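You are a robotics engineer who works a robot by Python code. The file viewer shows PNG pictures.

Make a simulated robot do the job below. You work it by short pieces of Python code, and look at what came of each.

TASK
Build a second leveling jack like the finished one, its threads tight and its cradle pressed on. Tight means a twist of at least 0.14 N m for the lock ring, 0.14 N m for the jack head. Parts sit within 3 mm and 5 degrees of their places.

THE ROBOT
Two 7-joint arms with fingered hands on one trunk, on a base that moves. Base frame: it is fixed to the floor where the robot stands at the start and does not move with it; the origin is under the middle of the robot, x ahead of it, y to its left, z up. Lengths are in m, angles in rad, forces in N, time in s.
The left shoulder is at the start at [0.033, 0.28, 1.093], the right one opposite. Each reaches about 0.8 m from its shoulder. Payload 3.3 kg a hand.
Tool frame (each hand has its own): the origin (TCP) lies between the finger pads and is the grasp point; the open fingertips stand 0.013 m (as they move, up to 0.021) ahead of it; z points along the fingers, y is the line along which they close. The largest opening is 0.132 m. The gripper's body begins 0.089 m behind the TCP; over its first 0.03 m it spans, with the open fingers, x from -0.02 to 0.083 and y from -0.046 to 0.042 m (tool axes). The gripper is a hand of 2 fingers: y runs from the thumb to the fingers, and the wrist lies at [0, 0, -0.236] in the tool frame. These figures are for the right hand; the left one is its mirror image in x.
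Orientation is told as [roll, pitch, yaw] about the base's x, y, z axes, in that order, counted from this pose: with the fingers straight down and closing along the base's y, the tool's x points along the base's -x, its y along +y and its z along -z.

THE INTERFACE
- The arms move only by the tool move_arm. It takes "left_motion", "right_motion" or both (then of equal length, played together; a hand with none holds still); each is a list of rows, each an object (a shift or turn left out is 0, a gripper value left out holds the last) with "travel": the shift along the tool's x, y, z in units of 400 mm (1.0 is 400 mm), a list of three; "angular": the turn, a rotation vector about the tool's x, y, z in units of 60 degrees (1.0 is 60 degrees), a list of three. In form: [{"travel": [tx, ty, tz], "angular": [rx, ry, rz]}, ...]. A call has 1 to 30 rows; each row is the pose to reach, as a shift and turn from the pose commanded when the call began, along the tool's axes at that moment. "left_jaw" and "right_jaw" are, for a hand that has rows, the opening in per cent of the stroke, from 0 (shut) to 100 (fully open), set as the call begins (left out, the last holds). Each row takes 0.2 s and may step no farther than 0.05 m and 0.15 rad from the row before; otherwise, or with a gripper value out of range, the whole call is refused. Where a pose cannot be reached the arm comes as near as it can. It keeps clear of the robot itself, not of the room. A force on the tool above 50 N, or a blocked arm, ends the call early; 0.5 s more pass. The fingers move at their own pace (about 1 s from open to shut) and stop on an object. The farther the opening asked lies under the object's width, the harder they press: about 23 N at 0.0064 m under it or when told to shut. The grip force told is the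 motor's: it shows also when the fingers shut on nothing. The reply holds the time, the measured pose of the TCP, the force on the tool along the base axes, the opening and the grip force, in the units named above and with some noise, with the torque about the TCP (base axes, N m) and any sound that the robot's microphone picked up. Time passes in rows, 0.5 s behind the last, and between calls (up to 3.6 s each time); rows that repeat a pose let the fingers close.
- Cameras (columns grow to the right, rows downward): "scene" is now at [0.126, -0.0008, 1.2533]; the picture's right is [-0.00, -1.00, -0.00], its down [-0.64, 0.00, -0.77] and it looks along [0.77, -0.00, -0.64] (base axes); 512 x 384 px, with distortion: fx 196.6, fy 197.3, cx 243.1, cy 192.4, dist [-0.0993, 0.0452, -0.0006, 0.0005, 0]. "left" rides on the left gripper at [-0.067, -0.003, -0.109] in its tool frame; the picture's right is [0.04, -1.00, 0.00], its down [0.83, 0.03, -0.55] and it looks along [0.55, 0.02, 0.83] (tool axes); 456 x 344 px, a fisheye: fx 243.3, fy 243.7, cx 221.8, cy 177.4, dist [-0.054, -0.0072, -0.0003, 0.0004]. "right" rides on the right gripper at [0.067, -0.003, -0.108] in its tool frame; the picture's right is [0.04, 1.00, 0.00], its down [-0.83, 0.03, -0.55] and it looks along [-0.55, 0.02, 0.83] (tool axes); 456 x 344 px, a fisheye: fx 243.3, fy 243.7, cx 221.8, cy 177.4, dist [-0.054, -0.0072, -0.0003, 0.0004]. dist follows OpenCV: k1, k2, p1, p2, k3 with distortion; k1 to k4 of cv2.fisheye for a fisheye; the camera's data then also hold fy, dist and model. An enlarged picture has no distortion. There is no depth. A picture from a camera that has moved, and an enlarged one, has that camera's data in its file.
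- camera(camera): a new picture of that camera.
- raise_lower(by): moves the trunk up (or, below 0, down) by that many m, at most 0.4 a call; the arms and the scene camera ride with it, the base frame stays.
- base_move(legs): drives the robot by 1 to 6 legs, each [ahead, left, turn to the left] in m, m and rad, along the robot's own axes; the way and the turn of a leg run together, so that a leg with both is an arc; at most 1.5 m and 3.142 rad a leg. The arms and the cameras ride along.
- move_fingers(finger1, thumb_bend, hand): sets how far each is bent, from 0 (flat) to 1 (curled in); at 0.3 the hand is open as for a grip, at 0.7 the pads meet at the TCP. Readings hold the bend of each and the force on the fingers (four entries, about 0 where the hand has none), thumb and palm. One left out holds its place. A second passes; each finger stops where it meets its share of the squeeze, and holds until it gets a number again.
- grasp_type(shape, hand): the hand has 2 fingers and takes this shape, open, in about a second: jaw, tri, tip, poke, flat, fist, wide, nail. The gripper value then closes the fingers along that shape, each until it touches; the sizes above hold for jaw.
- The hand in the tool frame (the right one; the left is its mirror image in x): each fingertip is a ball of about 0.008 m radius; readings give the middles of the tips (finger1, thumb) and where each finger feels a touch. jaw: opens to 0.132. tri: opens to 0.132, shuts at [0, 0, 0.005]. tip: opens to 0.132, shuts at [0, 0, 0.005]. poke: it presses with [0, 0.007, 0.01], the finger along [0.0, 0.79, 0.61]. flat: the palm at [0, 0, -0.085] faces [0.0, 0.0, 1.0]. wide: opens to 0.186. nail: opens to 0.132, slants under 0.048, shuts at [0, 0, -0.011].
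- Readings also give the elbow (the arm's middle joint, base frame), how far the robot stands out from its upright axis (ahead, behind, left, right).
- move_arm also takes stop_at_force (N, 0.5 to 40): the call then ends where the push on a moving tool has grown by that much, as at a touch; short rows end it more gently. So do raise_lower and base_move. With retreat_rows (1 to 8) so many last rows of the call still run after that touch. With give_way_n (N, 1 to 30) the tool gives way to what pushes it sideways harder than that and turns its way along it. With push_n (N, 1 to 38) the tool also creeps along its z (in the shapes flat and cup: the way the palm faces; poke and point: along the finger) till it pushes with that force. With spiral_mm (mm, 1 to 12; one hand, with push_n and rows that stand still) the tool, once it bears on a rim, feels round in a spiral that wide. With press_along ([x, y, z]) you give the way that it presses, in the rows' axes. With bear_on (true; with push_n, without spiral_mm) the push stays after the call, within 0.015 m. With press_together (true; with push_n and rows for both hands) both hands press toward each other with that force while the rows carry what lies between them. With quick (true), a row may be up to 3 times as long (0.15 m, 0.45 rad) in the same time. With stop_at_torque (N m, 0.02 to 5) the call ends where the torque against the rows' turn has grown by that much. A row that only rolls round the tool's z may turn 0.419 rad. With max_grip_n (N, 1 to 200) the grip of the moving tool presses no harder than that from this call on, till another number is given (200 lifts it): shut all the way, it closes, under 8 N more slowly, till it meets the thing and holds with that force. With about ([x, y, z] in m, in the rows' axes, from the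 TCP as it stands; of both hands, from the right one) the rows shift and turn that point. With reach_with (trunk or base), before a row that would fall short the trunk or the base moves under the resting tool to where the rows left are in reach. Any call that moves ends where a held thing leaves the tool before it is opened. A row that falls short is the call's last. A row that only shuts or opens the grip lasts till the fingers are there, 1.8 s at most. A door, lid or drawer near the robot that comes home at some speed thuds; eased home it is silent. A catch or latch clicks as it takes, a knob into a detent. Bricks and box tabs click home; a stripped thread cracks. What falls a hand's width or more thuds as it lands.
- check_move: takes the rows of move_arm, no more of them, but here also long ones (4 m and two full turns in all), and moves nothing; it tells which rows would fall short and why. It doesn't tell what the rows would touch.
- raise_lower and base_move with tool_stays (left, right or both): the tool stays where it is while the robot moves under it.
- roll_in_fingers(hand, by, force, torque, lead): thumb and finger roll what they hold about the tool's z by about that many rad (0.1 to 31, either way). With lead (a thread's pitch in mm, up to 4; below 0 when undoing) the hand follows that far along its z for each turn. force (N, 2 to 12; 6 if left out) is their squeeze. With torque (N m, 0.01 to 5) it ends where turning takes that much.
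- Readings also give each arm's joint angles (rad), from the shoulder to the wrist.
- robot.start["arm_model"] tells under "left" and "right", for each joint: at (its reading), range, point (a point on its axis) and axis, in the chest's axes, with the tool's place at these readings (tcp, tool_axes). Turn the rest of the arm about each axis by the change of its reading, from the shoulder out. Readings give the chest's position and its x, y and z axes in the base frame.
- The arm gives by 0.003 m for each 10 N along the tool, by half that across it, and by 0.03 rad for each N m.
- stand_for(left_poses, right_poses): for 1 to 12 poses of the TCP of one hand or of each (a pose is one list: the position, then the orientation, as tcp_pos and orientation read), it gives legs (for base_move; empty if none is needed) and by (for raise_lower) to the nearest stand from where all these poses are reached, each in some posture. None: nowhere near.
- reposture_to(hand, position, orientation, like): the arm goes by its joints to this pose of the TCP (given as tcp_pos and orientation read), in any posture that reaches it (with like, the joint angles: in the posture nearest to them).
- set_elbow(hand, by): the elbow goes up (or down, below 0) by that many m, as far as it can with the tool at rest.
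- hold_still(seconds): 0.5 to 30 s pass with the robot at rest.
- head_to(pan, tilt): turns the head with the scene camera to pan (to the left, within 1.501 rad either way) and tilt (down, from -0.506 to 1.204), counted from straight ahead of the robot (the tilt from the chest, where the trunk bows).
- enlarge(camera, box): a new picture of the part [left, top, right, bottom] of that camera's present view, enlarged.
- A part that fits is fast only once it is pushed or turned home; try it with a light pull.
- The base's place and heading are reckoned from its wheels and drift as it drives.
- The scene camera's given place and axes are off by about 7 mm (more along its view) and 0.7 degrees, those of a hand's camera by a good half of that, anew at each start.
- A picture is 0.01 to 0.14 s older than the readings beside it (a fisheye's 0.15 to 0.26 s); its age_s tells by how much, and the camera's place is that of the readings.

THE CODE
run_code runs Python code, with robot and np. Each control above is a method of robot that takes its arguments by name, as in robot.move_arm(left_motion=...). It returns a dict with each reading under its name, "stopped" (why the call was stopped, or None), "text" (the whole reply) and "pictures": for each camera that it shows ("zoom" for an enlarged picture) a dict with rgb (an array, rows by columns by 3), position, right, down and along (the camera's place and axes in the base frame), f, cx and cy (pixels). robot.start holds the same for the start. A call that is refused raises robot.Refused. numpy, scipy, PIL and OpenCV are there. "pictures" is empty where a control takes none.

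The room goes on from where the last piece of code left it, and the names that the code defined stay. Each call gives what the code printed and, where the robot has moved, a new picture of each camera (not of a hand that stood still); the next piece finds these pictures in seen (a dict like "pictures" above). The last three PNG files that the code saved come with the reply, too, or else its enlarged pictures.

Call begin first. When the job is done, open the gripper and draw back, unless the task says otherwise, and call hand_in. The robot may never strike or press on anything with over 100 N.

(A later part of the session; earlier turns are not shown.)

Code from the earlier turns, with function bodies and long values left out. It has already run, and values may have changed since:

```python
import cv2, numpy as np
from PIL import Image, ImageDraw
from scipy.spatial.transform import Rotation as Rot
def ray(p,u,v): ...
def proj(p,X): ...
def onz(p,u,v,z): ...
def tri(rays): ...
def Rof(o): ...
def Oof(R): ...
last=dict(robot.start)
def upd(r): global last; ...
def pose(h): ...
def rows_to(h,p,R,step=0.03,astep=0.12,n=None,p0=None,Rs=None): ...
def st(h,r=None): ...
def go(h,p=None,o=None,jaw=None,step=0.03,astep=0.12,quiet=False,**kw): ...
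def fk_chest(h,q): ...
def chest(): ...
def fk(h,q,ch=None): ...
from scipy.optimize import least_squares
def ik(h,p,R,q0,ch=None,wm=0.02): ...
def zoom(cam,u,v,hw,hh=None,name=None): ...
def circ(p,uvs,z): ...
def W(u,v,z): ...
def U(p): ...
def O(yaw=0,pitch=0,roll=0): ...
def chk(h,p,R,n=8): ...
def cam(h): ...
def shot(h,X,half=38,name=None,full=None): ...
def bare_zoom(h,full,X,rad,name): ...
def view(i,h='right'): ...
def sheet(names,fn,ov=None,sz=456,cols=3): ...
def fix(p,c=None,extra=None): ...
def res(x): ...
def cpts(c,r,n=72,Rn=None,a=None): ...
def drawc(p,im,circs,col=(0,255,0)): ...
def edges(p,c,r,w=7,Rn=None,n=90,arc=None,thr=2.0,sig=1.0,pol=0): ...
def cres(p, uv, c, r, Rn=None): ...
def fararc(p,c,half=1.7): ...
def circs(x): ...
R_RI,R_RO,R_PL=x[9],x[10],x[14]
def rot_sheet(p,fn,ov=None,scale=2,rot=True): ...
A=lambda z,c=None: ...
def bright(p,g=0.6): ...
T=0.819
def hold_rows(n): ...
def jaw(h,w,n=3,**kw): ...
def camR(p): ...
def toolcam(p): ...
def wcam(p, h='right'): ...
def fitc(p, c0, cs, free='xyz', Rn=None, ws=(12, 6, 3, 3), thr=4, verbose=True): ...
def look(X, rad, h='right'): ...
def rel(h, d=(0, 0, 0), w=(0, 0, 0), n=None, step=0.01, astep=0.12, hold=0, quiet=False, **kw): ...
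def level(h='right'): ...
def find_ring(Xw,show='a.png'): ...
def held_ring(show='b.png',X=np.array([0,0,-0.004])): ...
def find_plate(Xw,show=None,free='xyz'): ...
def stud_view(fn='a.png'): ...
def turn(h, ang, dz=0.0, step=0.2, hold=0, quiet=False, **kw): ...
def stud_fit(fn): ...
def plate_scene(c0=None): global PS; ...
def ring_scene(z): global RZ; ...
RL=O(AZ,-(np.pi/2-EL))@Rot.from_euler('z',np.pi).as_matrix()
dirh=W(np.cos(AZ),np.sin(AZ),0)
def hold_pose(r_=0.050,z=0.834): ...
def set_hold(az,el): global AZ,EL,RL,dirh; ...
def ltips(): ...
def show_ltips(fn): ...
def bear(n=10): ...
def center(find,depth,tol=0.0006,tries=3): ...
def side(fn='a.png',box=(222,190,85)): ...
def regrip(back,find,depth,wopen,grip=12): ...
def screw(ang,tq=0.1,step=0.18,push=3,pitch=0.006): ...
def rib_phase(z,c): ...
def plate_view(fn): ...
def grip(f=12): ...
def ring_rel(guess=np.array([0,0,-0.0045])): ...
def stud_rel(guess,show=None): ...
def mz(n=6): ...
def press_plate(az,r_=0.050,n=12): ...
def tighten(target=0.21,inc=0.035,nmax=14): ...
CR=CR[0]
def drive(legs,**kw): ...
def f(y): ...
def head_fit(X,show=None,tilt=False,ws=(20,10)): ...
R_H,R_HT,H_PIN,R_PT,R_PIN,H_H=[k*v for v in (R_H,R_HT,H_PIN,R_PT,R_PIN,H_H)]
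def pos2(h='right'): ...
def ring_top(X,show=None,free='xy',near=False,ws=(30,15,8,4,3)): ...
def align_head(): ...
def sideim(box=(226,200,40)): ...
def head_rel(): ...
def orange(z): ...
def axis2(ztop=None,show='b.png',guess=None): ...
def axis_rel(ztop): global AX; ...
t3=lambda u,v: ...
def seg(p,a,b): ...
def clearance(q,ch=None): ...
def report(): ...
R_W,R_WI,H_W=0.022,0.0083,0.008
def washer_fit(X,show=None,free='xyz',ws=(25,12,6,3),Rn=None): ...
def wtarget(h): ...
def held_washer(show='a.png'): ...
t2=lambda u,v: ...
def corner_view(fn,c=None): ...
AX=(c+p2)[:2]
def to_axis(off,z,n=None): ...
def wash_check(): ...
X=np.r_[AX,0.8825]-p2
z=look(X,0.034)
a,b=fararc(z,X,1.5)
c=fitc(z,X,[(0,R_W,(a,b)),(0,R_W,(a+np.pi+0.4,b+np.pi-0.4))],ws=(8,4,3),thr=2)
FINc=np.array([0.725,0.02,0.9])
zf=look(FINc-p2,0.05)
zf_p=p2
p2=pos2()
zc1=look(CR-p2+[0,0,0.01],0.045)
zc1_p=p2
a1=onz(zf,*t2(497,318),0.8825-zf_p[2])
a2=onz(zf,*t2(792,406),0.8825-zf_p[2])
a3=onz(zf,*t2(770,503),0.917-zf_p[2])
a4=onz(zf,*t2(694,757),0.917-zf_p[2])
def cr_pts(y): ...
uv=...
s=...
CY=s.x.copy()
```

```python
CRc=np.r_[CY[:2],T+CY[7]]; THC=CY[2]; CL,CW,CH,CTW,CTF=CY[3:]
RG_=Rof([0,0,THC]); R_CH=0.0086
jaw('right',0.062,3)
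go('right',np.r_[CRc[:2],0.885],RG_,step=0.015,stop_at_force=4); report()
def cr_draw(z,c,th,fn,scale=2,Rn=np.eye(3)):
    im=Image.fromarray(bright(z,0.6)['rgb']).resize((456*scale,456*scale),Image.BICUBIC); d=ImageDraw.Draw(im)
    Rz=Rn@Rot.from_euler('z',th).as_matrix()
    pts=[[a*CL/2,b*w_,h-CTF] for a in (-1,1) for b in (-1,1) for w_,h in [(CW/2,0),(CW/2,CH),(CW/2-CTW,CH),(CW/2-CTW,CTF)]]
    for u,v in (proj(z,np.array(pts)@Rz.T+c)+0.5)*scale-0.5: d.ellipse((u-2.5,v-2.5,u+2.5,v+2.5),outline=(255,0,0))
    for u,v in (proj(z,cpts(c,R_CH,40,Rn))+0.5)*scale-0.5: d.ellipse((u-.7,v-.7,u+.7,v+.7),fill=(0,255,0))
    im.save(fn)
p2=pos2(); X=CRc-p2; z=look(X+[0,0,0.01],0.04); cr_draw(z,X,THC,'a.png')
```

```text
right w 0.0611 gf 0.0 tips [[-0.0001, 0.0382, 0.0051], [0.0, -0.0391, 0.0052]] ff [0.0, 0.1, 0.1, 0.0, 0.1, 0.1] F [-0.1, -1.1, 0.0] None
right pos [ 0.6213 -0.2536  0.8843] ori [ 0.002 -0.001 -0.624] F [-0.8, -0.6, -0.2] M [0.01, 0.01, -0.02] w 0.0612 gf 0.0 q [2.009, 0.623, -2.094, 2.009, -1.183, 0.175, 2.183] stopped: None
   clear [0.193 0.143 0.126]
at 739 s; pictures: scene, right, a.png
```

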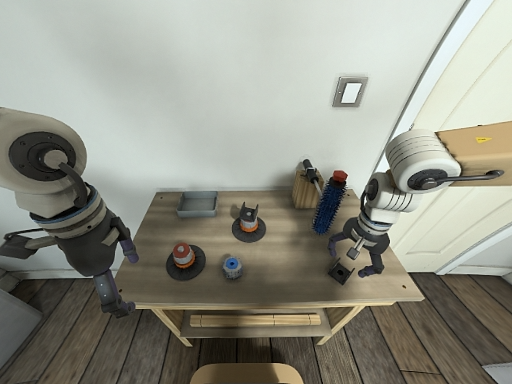

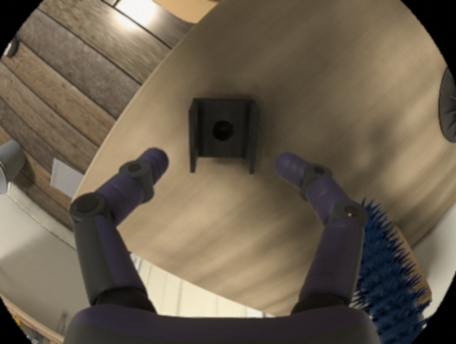

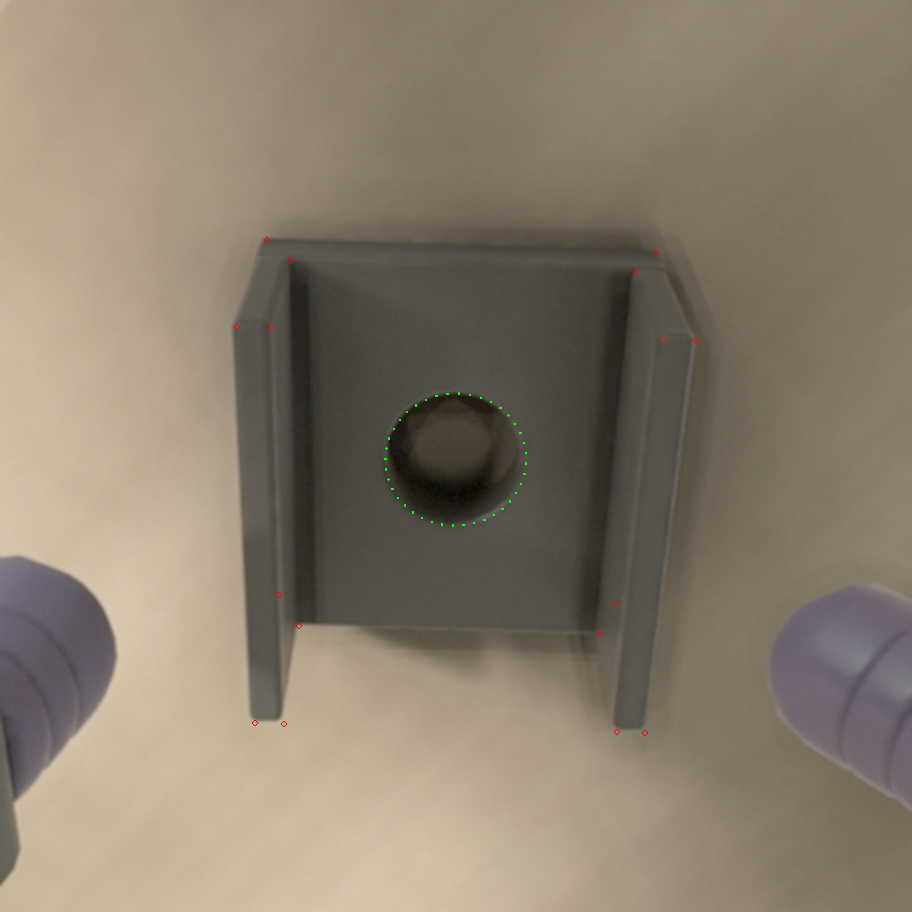

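```python
X=X+np.r_[(pose('right')[1]@np.array([0.0003,-0.0003,0]))[:2],0]
rel('right',X-[0,0,-0.0105],level(),step=0.006,hold=1,stop_at_force=3); report()
p2=pos2(); X=CRc-p2; z=look(X+[0,0,0.008],0.036); cr_draw(z,X,THC,'a.png'); print(X)
```

```text
right pos [ 0.6225 -0.2522  0.8388] ori [ 0.    -0.001 -0.624] F [-0.5, 0.2, -1.0] M [-0.05, -0.02, 0.01] w 0.0612 gf 0.1 q [1.901, 0.597, -2.15, 1.957, -1.105, 0.075, 2.154] stopped: None
   clear [0.158 0.127 0.125]
[-0.0009  0.0002 -0.0114]
at 741 s; pictures: scene, right, a.png
```

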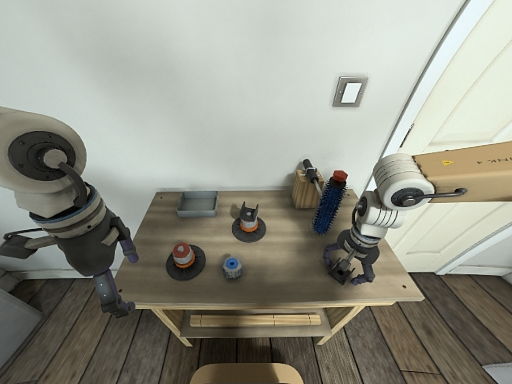

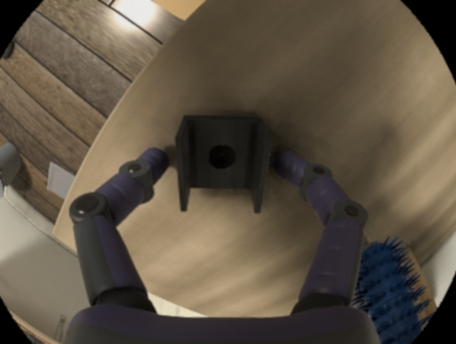

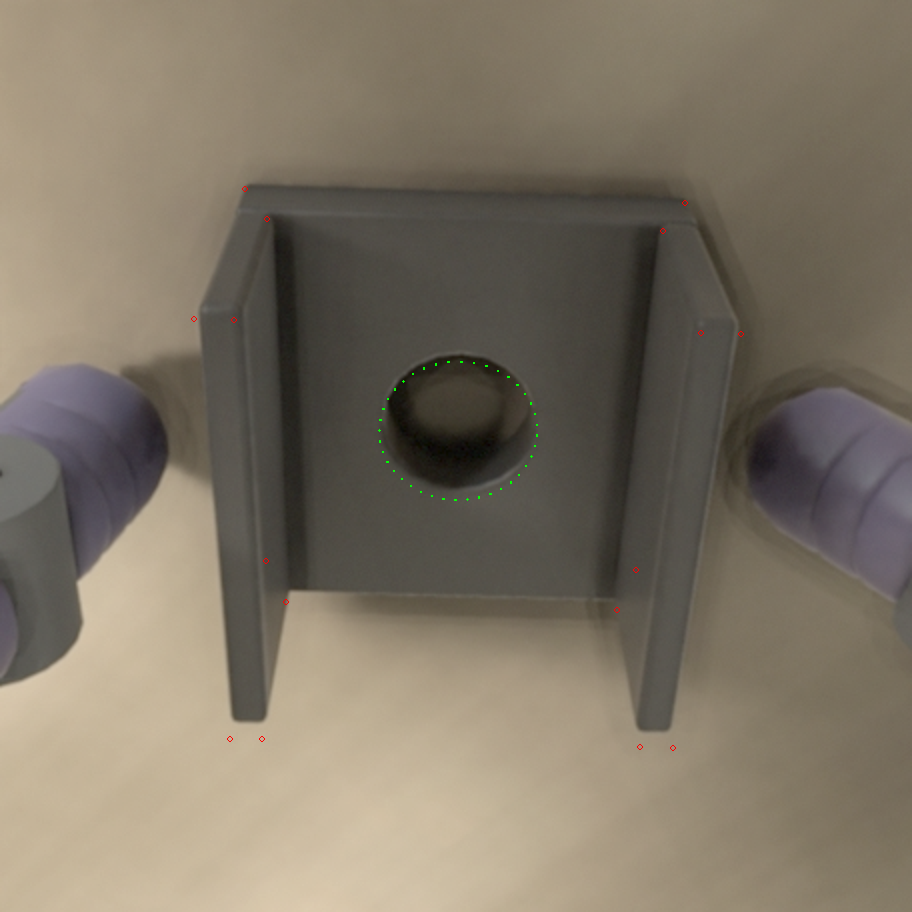

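```python
def cr_model(L,Wd,H,tw,tf):
    # order: near-top outer L,R ; near-top inner ; far-top outer ; far-top inner ; near-bottom ; floor far ; floor near ; hole   (a=+1 is far, b=-1 is picture left)
    P=[]
    for a,w_,h in [(-1,Wd/2,H),(-1,Wd/2-tw,H),(1,Wd/2,H),(1,Wd/2-tw,H),(-1,Wd/2,0),(1,Wd/2-tw,tf),(-1,Wd/2-tw,tf)]:
        for b in (-1,1): P.append([a*L/2,b*w_,h-tf])
    return np.array(P+[[0,0,0]])
uv=np.array([t2(*k) for k in [(200,309),(738,320),(241,310),(697,319),(233,721),(670,731),(266,721),(638,730),(245,184),(683,197),(289,590),(614,599),(273,215),(657,224),(458,422)]])
def f(y): return (proj(z,cr_model(y[4],CW,y[5],y[6],y[7])@Rot.from_euler('z',y[3]).as_matrix().T+y[:3])-uv).ravel()
s=least_squares(f,np.r_[X,THC,CL,CH,CTW,CTF],x_scale=[1e-3]*3+[.02]+[1e-3]*4); print(s.x,abs(s.fun).max()); X=s.x[:3]; CL,CH,CTW,CTF=s.x[4:]; THC=s.x[3]
print('tool',pose('right')[1].T@X, 'bottom abs',X[2]-CTF+pos2()[2])
```

```text
[-0.0011  0.0004 -0.0131 -0.6218  0.0467  0.0314  0.0036  0.0082] 1.256594728612015
tool [ 0.0011 -0.0003  0.0131] bottom abs 0.8176035533343514
at 741 s; pictures: none, as the robot has not moved
```

```python
rel('right',[X[0],X[1],-0.003],n=3,hold=1,stop_at_force=2.5)
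jaw('right',0.052,3)
grip(20)
rel('right',[0,0,0.02],n=5,hold=1); print(last['right_touch'],last['right_finger forces'])
X=np.array([0,0,-0.0101]); z=look(X+[0,0,0.008],0.036); cr_draw(z,X,last['right_orientation'][2],'a.png')
```

```text
right pos [ 0.6217 -0.252   0.835 ] ori [ 0.002 -0.001 -0.624] F [0.0, 0.3, -0.5] M [-0.03, -0.01, -0.01] w 0.0612 gf 0.1 q [1.892, 0.595, -2.15, 1.958, -1.101, 0.065, 2.159] stopped: None
right w 0.0524 gf 0.0 tips [[0.0, 0.0341, 0.0049], [-0.0005, -0.0337, 0.0035]] ff [0.0, 0.0, 0.1, 0.0, 0.1, 0.1] F [0.0, -0.1, 1.5] None
right pos [ 0.6216 -0.252   0.8349] ori [ 0.002 -0.001 -0.624] F [0.7, -0.3, -0.9] M [0.02, 0.01, 0.02] w 0.0411 gf 20.1 q [1.892, 0.595, -2.15, 1.958, -1.101, 0.065, 2.159] stopped: None
right pos [ 0.6209 -0.2523  0.856 ] ori [ 0.002 -0.001 -0.624] F [-0.1, 0.7, -0.8] M [0.0, -0.02, 0.01] w 0.0411 gf 20.6 q [1.939, 0.611, -2.128, 1.986, -1.136, 0.106, 2.171] stopped: None
[[0.0002, 0.0243, 0.0047], [-0.0005, -0.0232, 0.0037]] [18.5, 0.0, 0.0, 0.0, 18.5, 0.0]
at 747 s; pictures: scene, right, a.png
```

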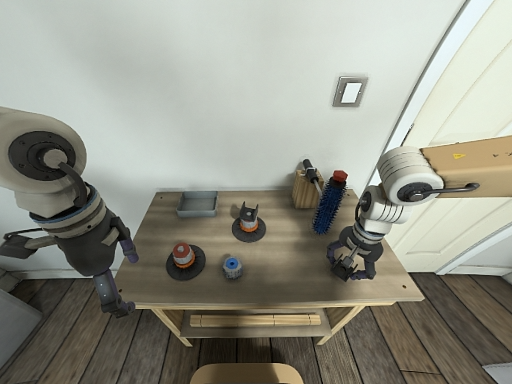

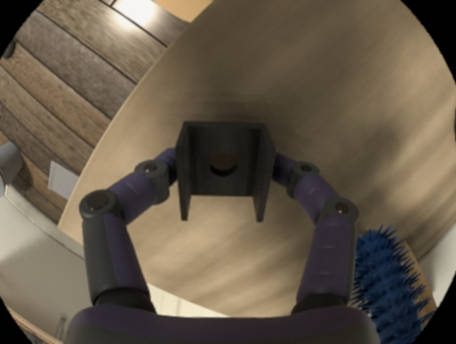

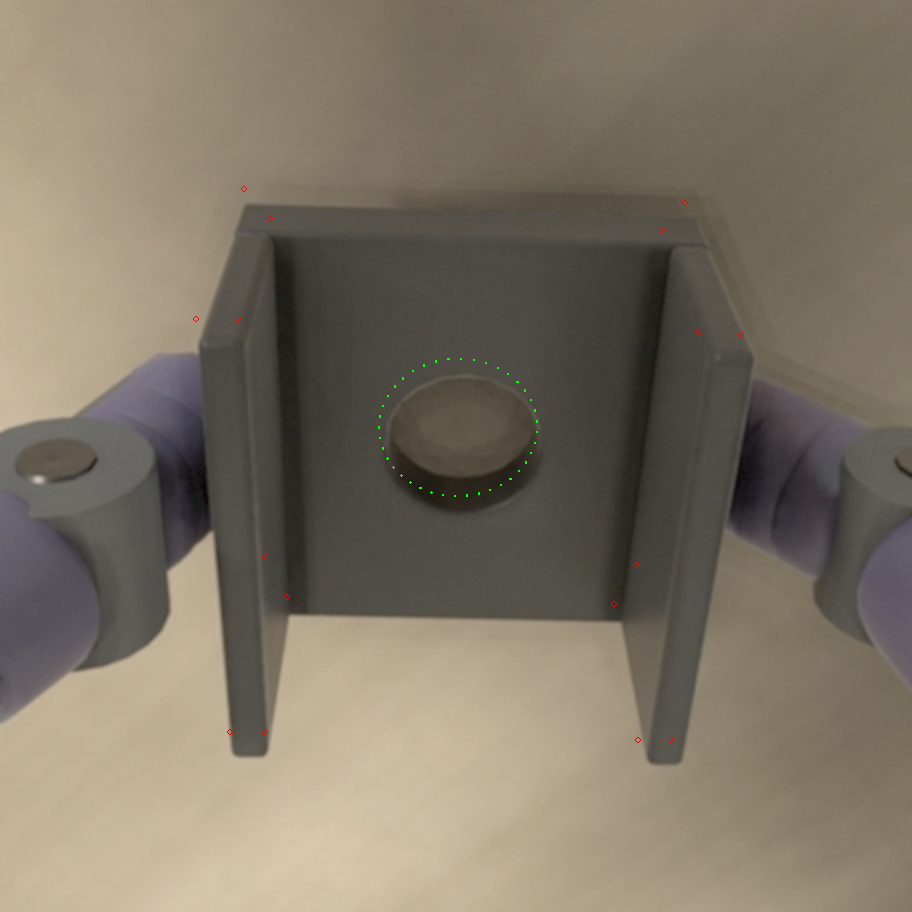

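```python
def cr_pose(z,picks,X0,th0):
    uv=np.array([t2(*k) for k in picks]); M=cr_model(CL,CW,CH,CTW,CTF)[:len(uv)]
    f=lambda y:(proj(z,M@(Rot.from_rotvec([y[4],y[5],0])*Rot.from_euler('z',y[3])).as_matrix().T+y[:3])-uv).ravel()
    s=least_squares(f,np.r_[X0,th0,0,0],x_scale=[1e-3]*3+[.02]*3); print('pose',s.x,'max res',abs(s.fun).max().round(2)); return s.x
y=cr_pose(z,[(200,345),(753,355),(243,346),(710,354),(234,756),(681,764),(267,756),(649,763),(246,205),(698,217),(288,614),(622,621),(273,236),(672,247),(463,444)],X,-0.624)
Rc=pose('right')[1]; CC=Rc.T@y[:3]; CN=Rc.T@Rot.from_rotvec([y[4],y[5],0]).apply([0,0,1]); CB=CC-CN*CTF; print('in tool: floor top',CC,'normal',CN,'bottom',CB)
go('right',np.r_[pose('right')[0][:2],0.94],RG_,step=0.012)
RP=Rof([0,0,-0.081])
go('right',W(0.535,-0.39,0.95),RP,step=0.012); report()
drive([[0,0.37,-0.005]])
d=np.array([np.cos(-0.081),np.sin(-0.081),0])
go('right',np.r_[AX,0.96]+d*0.06,RP,step=0.012); upd(robot.hold_still(seconds=0.5))
p2=pos2(); X=np.r_[AX,0.8485]-p2; z=look(X,0.045)
c=fitc(orange(z),X,[(0,R_RO,False,-1)],ws=(40,20,8,4),free='xy',thr=8); print((c+p2)[:2])
rot_sheet(bright(z,0.8),'a.png',[(c,R_RO),(c+[0,0,0.034],R_W),(c+[0,0,0.026+H_PIN],R_PT)],rot=False,scale=2)
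```

```text
pose [ 0.0007  0.0002 -0.0072 -0.6225  0.0029  0.0078] max res 1.88
in tool: floor top [-0.0005  0.0006  0.0072] normal [-0.009   0.0042 -1.    ] bottom [-0.0004  0.0006  0.0154]
right pos [ 0.6202 -0.2521  0.9386] ori [ 0.002 -0.001 -0.624] F [-0.1, -0.7, 0.6] M [-0.02, 0.02, -0.01] w 0.0411 gf 19.6 q [2.154, 0.632, -2.049, 2.03, -1.255, 0.326, 2.194] stopped: None
right pos [ 0.6047 -0.2705  0.9508] ori [ 0.002  0.005 -0.08 ] F [-0.2, -0.6, -0.3] M [0.0, 0.0, -0.01] w 0.0411 gf 20.0 q [2.227, 0.696, -2.079, 2.117, -1.253, 0.358, 1.662] stopped: None
   clear [0.261 0.198 0.15 ]
drive None [0.1241, 0.2893, 0.228] table [0.1814 0.2573]
right pos [0.6299 0.1832 0.9604] ori [ 0.003  0.002 -0.077] F [-0.1, 0.0, -0.3] M [-0.01, 0.01, 0.0] w 0.0411 gf 20.3 q [2.093, 0.269, -2.133, 1.353, -1.258, 0.548, 1.342] stopped: None
fit [-0.0623  0.009  -0.1118] n [56] med 0.5 
[0.5674 0.1919]
at 756 s; pictures: scene, right, left, a.png
```

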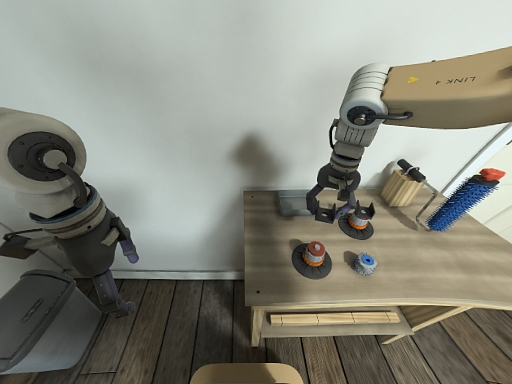

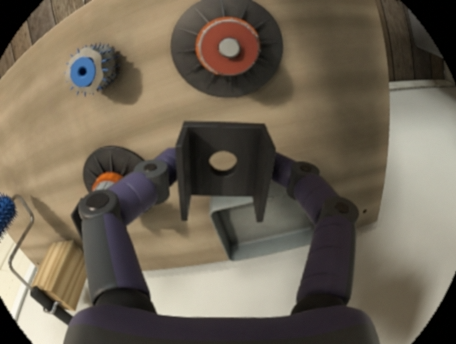

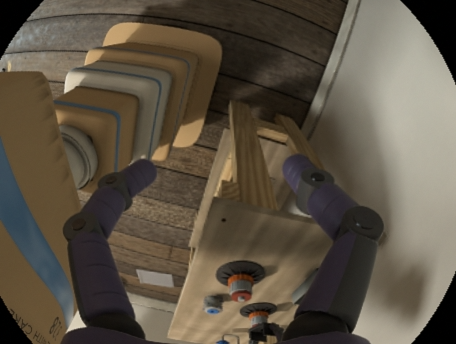

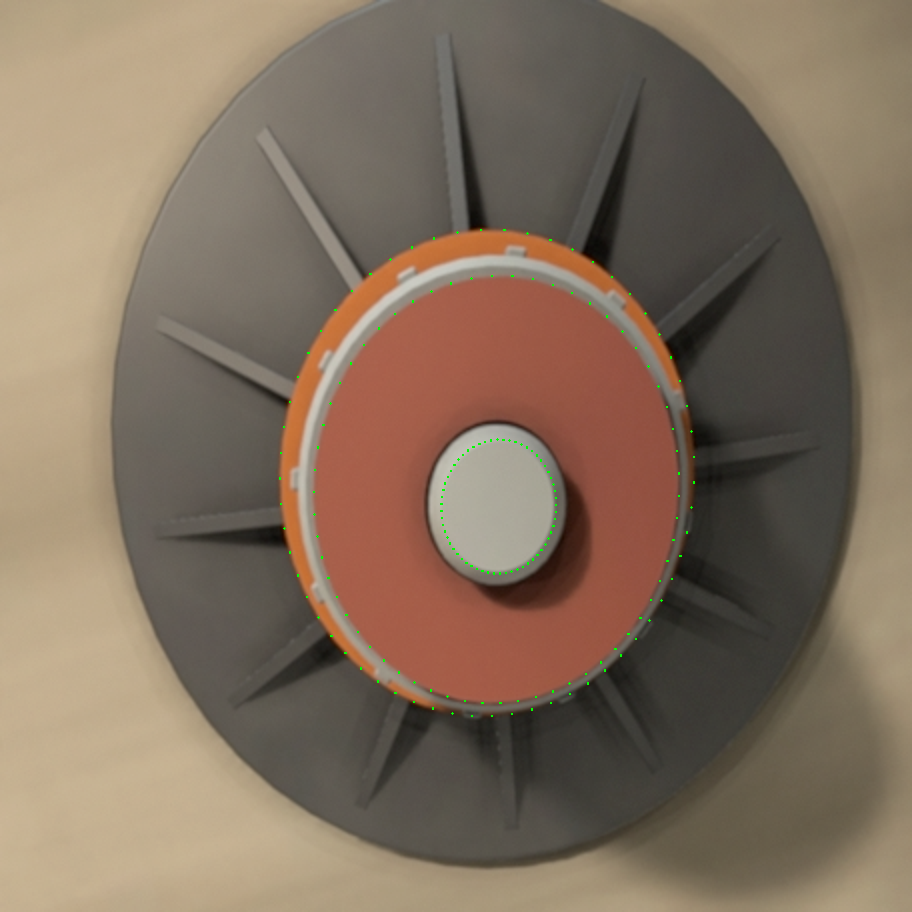

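```python
AX=(c+p2)[:2]
go('right',np.r_[AX,0.925],RP,step=0.01)
go('left',hold_pose(0.15,0.93),RL,quiet=True); go('left',hold_pose(0.125,0.866),RL,step=0.015,stop_at_force=4)
to_axis(CB,0.908)
def cr_check():
    p2=pos2(); Rc=pose('right')[1]; X=np.r_[AX,0.8897]-p2; c=Rc@CC
    z=look(np.array([0,0,-0.012]),0.034)
    print('err by pose (tool)',(Rc.T@(X-Rc@CB))*1000)
    rot_sheet(bright(z,0.6),'b.png',[(X,R_PT),(X-[0,0,0.0162],R_H),(Rc@CB,0.0083)],rot=False,scale=2); return z
z=cr_check(); zl=side('a.png',(226,222,42))
```

```text
right pos [0.5667 0.1932 0.9256] ori [ 0.005 -0.003 -0.079] F [-0.1, 0.3, -0.9] M [0.03, 0.05, -0.01] w 0.0411 gf 20.1 q [2.047, 0.356, -2.039, 1.728, -1.203, 0.36, 1.648] stopped: None
left pos [0.4724 0.2738 0.8677] ori [-0.003  0.803  2.442] F [0.1, -0.8, 0.7] M [0.02, -0.02, 0.01] w 0.0699 gf 0.2 q [1.609, -0.037, -1.948, 2.023, -0.723, -0.84, 0.843] stopped: None
right pos [0.5671 0.1907 0.9074] ori [ 0.001  0.    -0.083] F [0.4, 0.4, -0.8] M [0.02, -0.04, -0.01] w 0.041 gf 19.9 q [2.009, 0.358, -2.047, 1.73, -1.189, 0.319, 1.653] stopped: None
err by pose (tool) [-0.2043  1.0158  2.53  ]
at 766 s; pictures: scene, right, left, b.png, a.png
```

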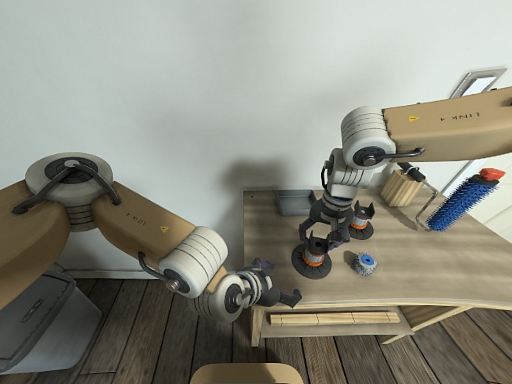

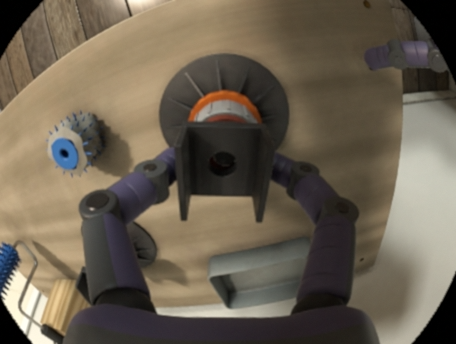

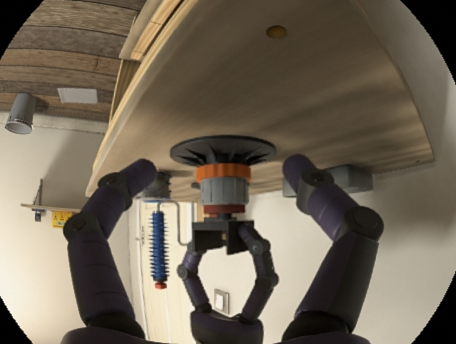

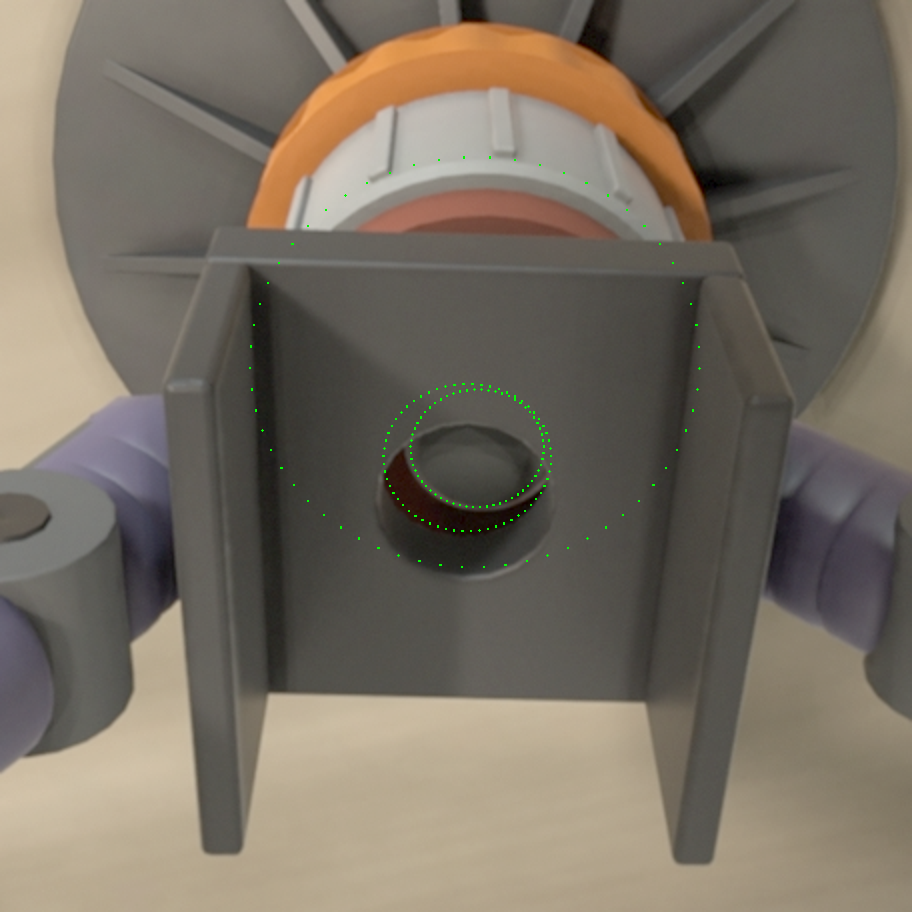

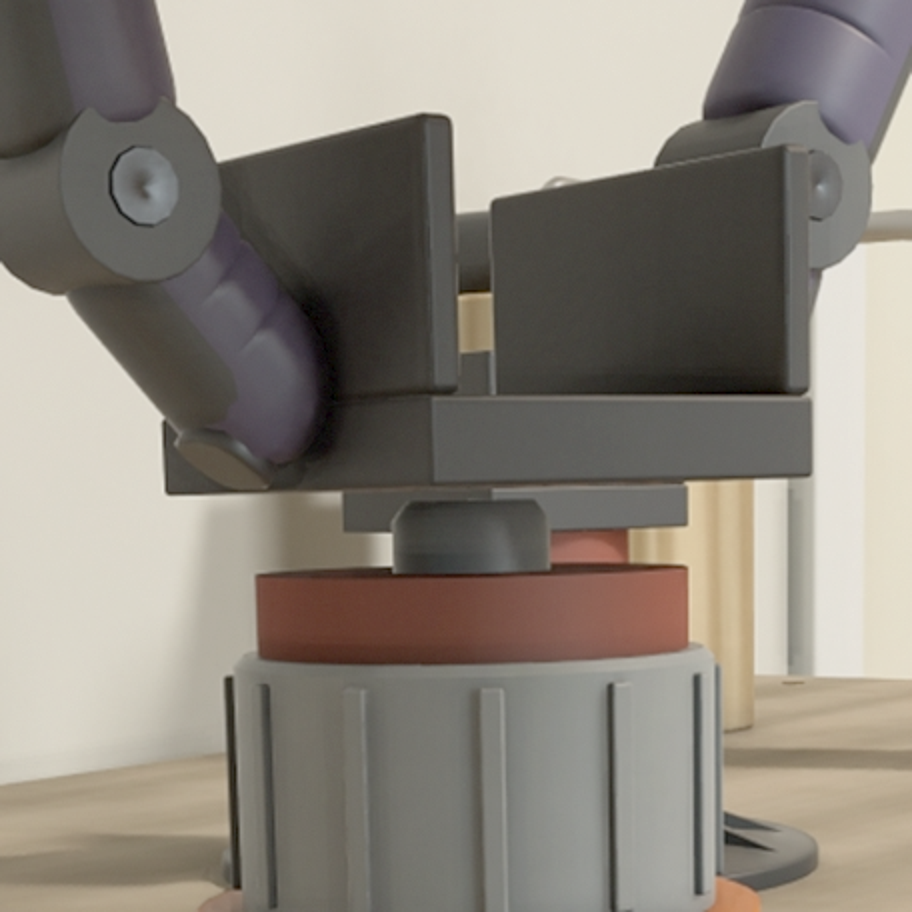

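```python
print(pose('right'), pose('left'))
print(last['text'])
```

```text
(array([0.5671, 0.1907, 0.9074]), array([[-0.9966,  0.0829,  0.0001],
       [ 0.0829,  0.9966,  0.001 ],
       [ 0.    ,  0.001 , -1.    ]])) (array([0.4724, 0.2738, 0.8676]), array([[ 0.5314, -0.6423,  0.5524],
       [-0.4472, -0.7665, -0.461 ],
       [ 0.7194, -0.0021, -0.6945]]))
taken
at 766 s; pictures: none, as the robot has not moved
```

```python
r=rel('right',(0.0005,0.0012,0),n=2,hold=2)
print(pos2())
z=cr_check(); zl=side('a.png',(226,222,42))
```

```text
right pos [0.5665 0.1922 0.9075] ori [ 0.001  0.    -0.083] F [-0.2, -0.9, 1.0] M [-0.02, 0.03, 0.01] w 0.041 gf 19.9 q [2.009, 0.354, -2.046, 1.726, -1.19, 0.323, 1.655] stopped: None
[0.5663 0.1923 0.9074]
err by pose (tool) [-0.7646 -0.894   2.2281]
at 767 s; pictures: scene, b.png, a.png
```

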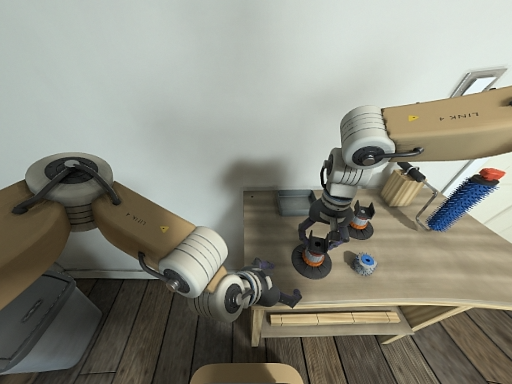

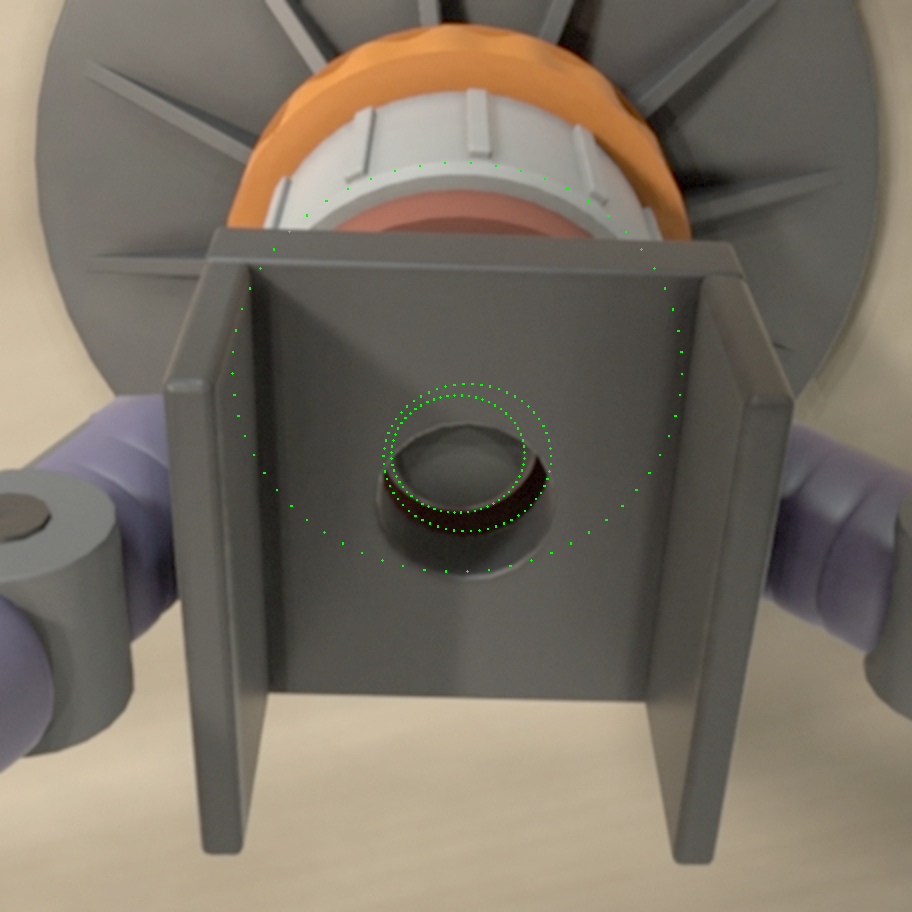

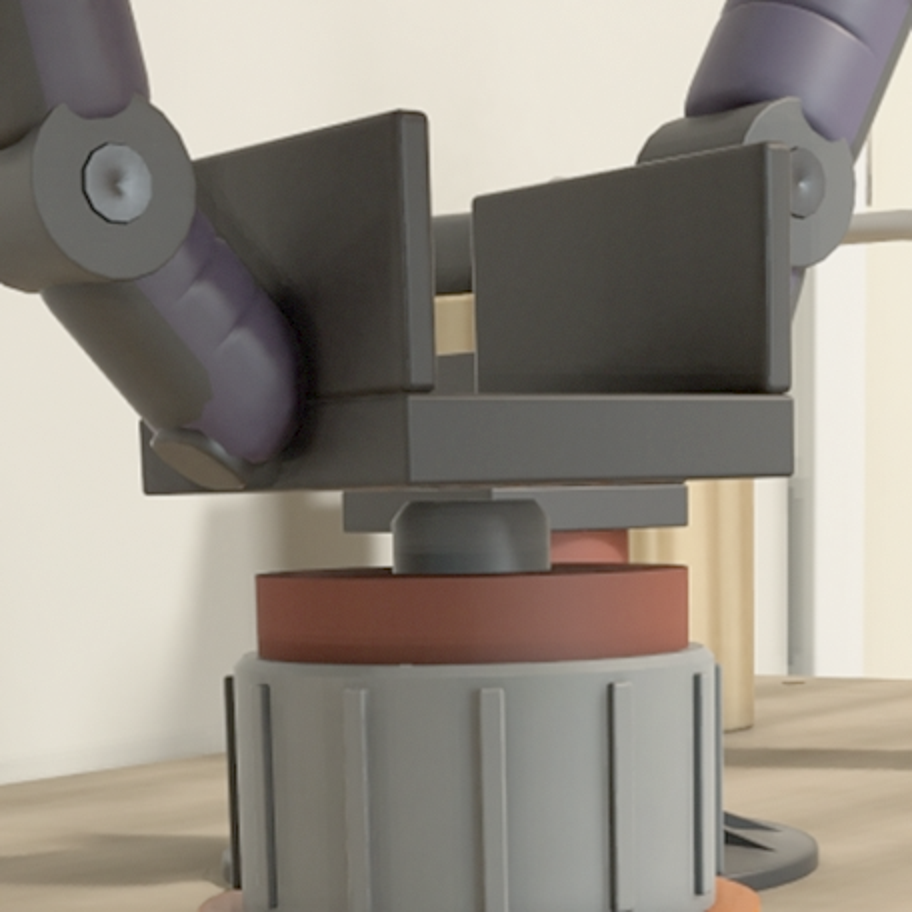

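```python
r=rel('right',(0,0,-0.010),n=10,stop_at_force=4)
print(r['text'][:600])
print(pos2()); mz(2)
z=cr_check(); zl=side('a.png',(226,222,42))
```

```text
right pos [0.5667 0.1923 0.8987] ori [ 0.001  0.    -0.083] F [-0.5, -0.6, 2.5] M [0.01, -0.01, 0.0] w 0.0415 gf 19.2 q [1.988, 0.351, -2.051, 1.721, -1.182, 0.302, 1.653] stopped: None
clock: 769.4
left_tcp_pos: [0.4721, 0.2736, 0.8678]
left_orientation: [-0.003, 0.803, 2.442]
left_contact_force: [-0.2, 0.2, 0.4]
left_moment: [-0.02, -0.02, 0.01]
left_gripper_width: 0.0699
left_gripper_force: 0.2
left_shape: jaw
left_bend: [0.49, 0.49]
left_finger forces: [0.0, 0.0, 0.1, 0.1, 0.1, 0.0]
left_fingertips: [[-0.0003, 0.0425, 0.005], [-0.0002, -0.0435, 0.0053]]
left_joint angles: [1.609, -0.037, -1.948, 2.023, -0.723, -0.84, 0.843]
left_elbow: [0.3777, 0.5986, 1.165]
right_tcp_pos: [0.5667, 0.1923, 0.8987]
right_orientation: [0.001, 0.0, -0.083]
right_contact_force: [-0.5, -0.6, 
[0.5667 0.1927 0.8988]
  Mz -0.020 (sd 0.020) Mxy [ 0.   -0.02] FR [-0.3 -0.8  3.4] FL [-0.  -0.1 -0.1] yaw -0.083
err by pose (tool) [-0.4116 -1.4666 -6.4725]
at 770 s; pictures: scene, right, b.png, a.png
```

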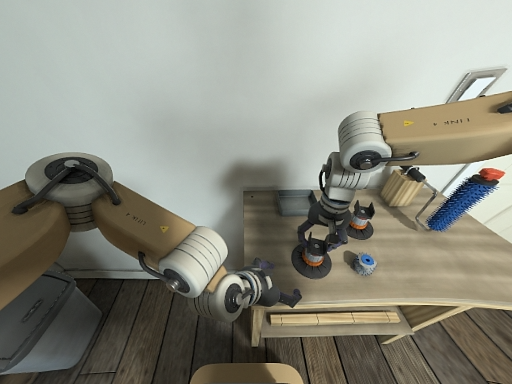

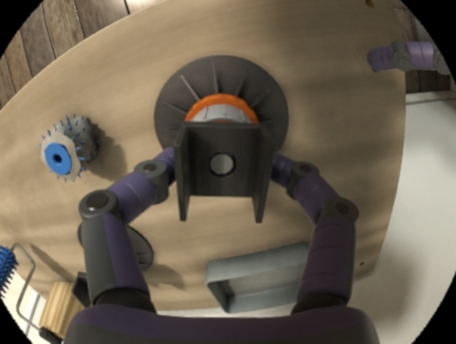

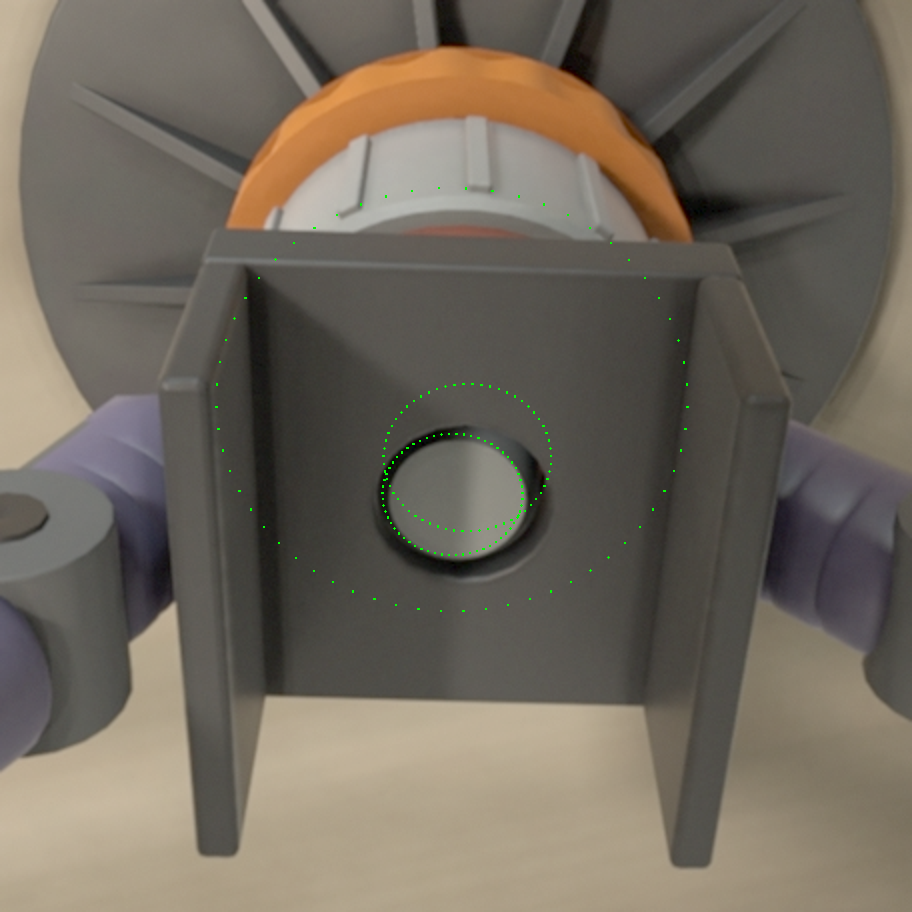

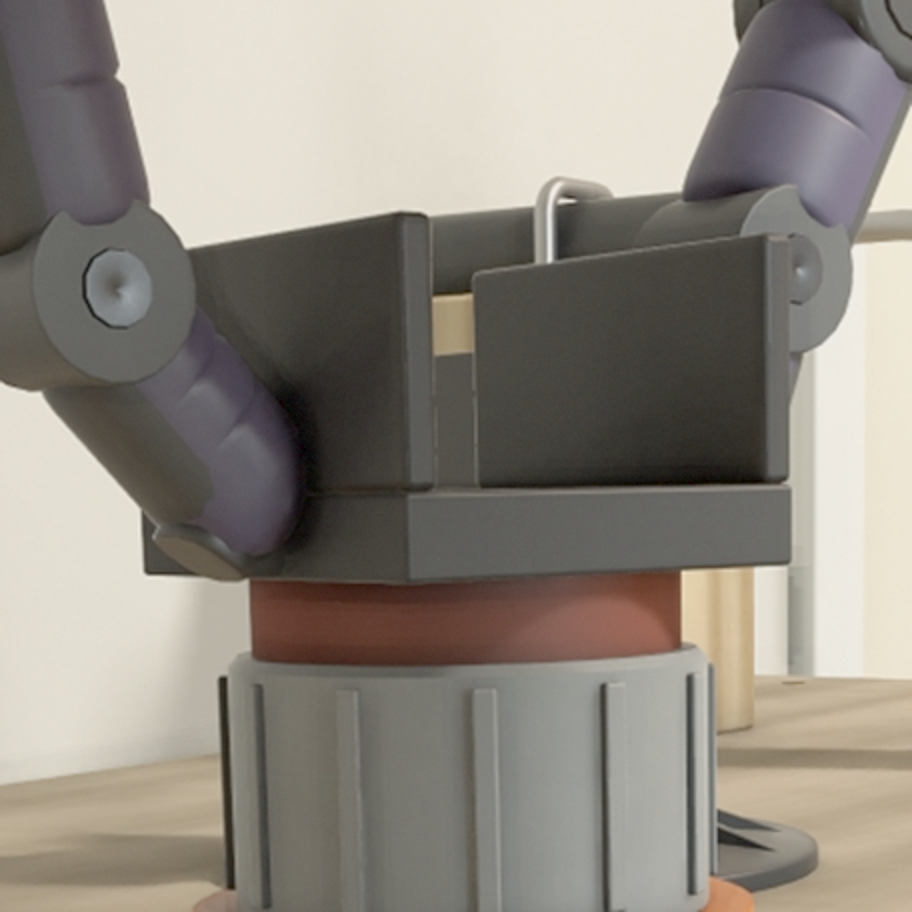

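```python
print(r['text'][600:])
print(r.keys())
for i in range(3):
    r=rel('right',(0,0,-0.0012),n=2,hold=2,stop_at_force=15)
    print({k:v for k,v in r.items() if 'sound' in k or 'hear' in k}, r['text'][-200:])
    print(pos2())
z=cr_check(); zl=side('a.png',(226,222,42))
```

```text
2.5]
right_moment: [0.01, -0.01, 0.0]
right_gripper_width: 0.0415
right_gripper_force: 19.2
right_shape: jaw
right_bend: [0.58, 0.58]
right_finger forces: [19.7, 0.0, 0.1, 0.0, 20.7, 0.0]
right_fingertips: [[-0.0002, 0.0289, 0.0054], [-0.0001, -0.0281, 0.0035]]
right_touch: [[-0.0011, 0.0237, 0.0047], [0.0006, -0.0227, 0.0047]]
right_joint angles: [1.988, 0.351, -2.051, 1.721, -1.182, 0.302, 1.653]
right_elbow: [0.4936, 0.0088, 1.2672]
right joints allow a turn about the tool's z of: [1.396, -4.712]
trunk travel left (down, up): [-0.456, 0.305]
robot x, y, heading: [0.1241, 0.2892, 0.228]
stands out: [0.45, 0.296, 0.337, 0.426]
chest position: [0.1366, 0.2935, 1.1735]
chest axes: [[0.9737, 0.2251, -0.035], [-0.2252, 0.9743, 0.0008], [0.0343, 0.0071, 0.9994]]
head pan, tilt: [-0.002, 0.693]
dict_keys(['stopped', 'text', 'clock', 'left_tcp_pos', 'left_orientation', 'left_contact_force', 'left_moment', 'left_gripper_width', 'left_gripper_force', 'left_shape', 'left_bend', 'left_finger forces', 'left_fingertips', 'left_joint angles', 'left_elbow', 'right_tcp_pos', 'right_orientation', 'right_contact_force', 'right_moment', 'right_gripper_width', 'right_gripper_force', 'right_shape', 'right_bend', 'right_finger forces', 'right_fingertips', 'right_touch', 'right_joint angles', 'right_elbow', "right joints allow a turn about the tool's z of", 'trunk travel left (down, up)', 'robot x, y, heading', 'stands out', 'chest position', 'chest axes', 'head pan, tilt', 'pictures'])
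right pos [0.5668 0.192  0.8986] ori [-0.001  0.    -0.083] F [-0.4, -1.1, 6.4] M [-0.04, -0.01, 0.02] w 0.0419 gf 20.1 q [1.986, 0.351, -2.053, 1.719, -1.182, 0.304, 1.651] stopped: None
{'heard': 'snap'} 45, 0.296, 0.338, 0.426]
chest position: [0.1361, 0.293, 1.1742]
chest axes: [[0.9737, 0.2251, -0.0347], [-0.2252, 0.9743, 0.0007], [0.034, 0.0072, 0.9994]]
head pan, tilt: [-0.002, 0.693]
heard: snap
[0.5668 0.1923 0.8986]
right pos [0.5667 0.192  0.8984] ori [ 0.001 -0.002 -0.083] F [1.1, 0.9, 8.6] M [-0.07, 0.02, 0.01] w 0.0419 gf 19.8 q [1.986, 0.353, -2.051, 1.723, -1.182, 0.3, 1.653] stopped: None
{} s out: [0.449, 0.296, 0.338, 0.426]
chest position: [0.1362, 0.2932, 1.1742]
chest axes: [[0.9737, 0.2251, -0.0348], [-0.2252, 0.9743, 0.0005], [0.034, 0.0073, 0.9994]]
head pan, tilt: [-0.002, 0.693]
[0.5667 0.1924 0.8985]
right pos [0.5666 0.1928 0.898 ] ori [-0.001 -0.002 -0.083] F [0.2, -1.2, 11.5] M [-0.12, 0.01, -0.01] w 0.0423 gf 20.3 q [1.984, 0.351, -2.051, 1.721, -1.182, 0.298, 1.653] stopped: None
{} s out: [0.449, 0.296, 0.338, 0.425]
chest position: [0.136, 0.2932, 1.1742]
chest axes: [[0.9737, 0.2251, -0.0347], [-0.2252, 0.9743, 0.0005], [0.0339, 0.0073, 0.9994]]
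head pan, tilt: [-0.002, 0.693]
[0.5666 0.1928 0.8982]
err by pose (tool) [-0.444  -1.4279 -6.9549]
at 773 s; pictures: scene, b.png, a.png
```

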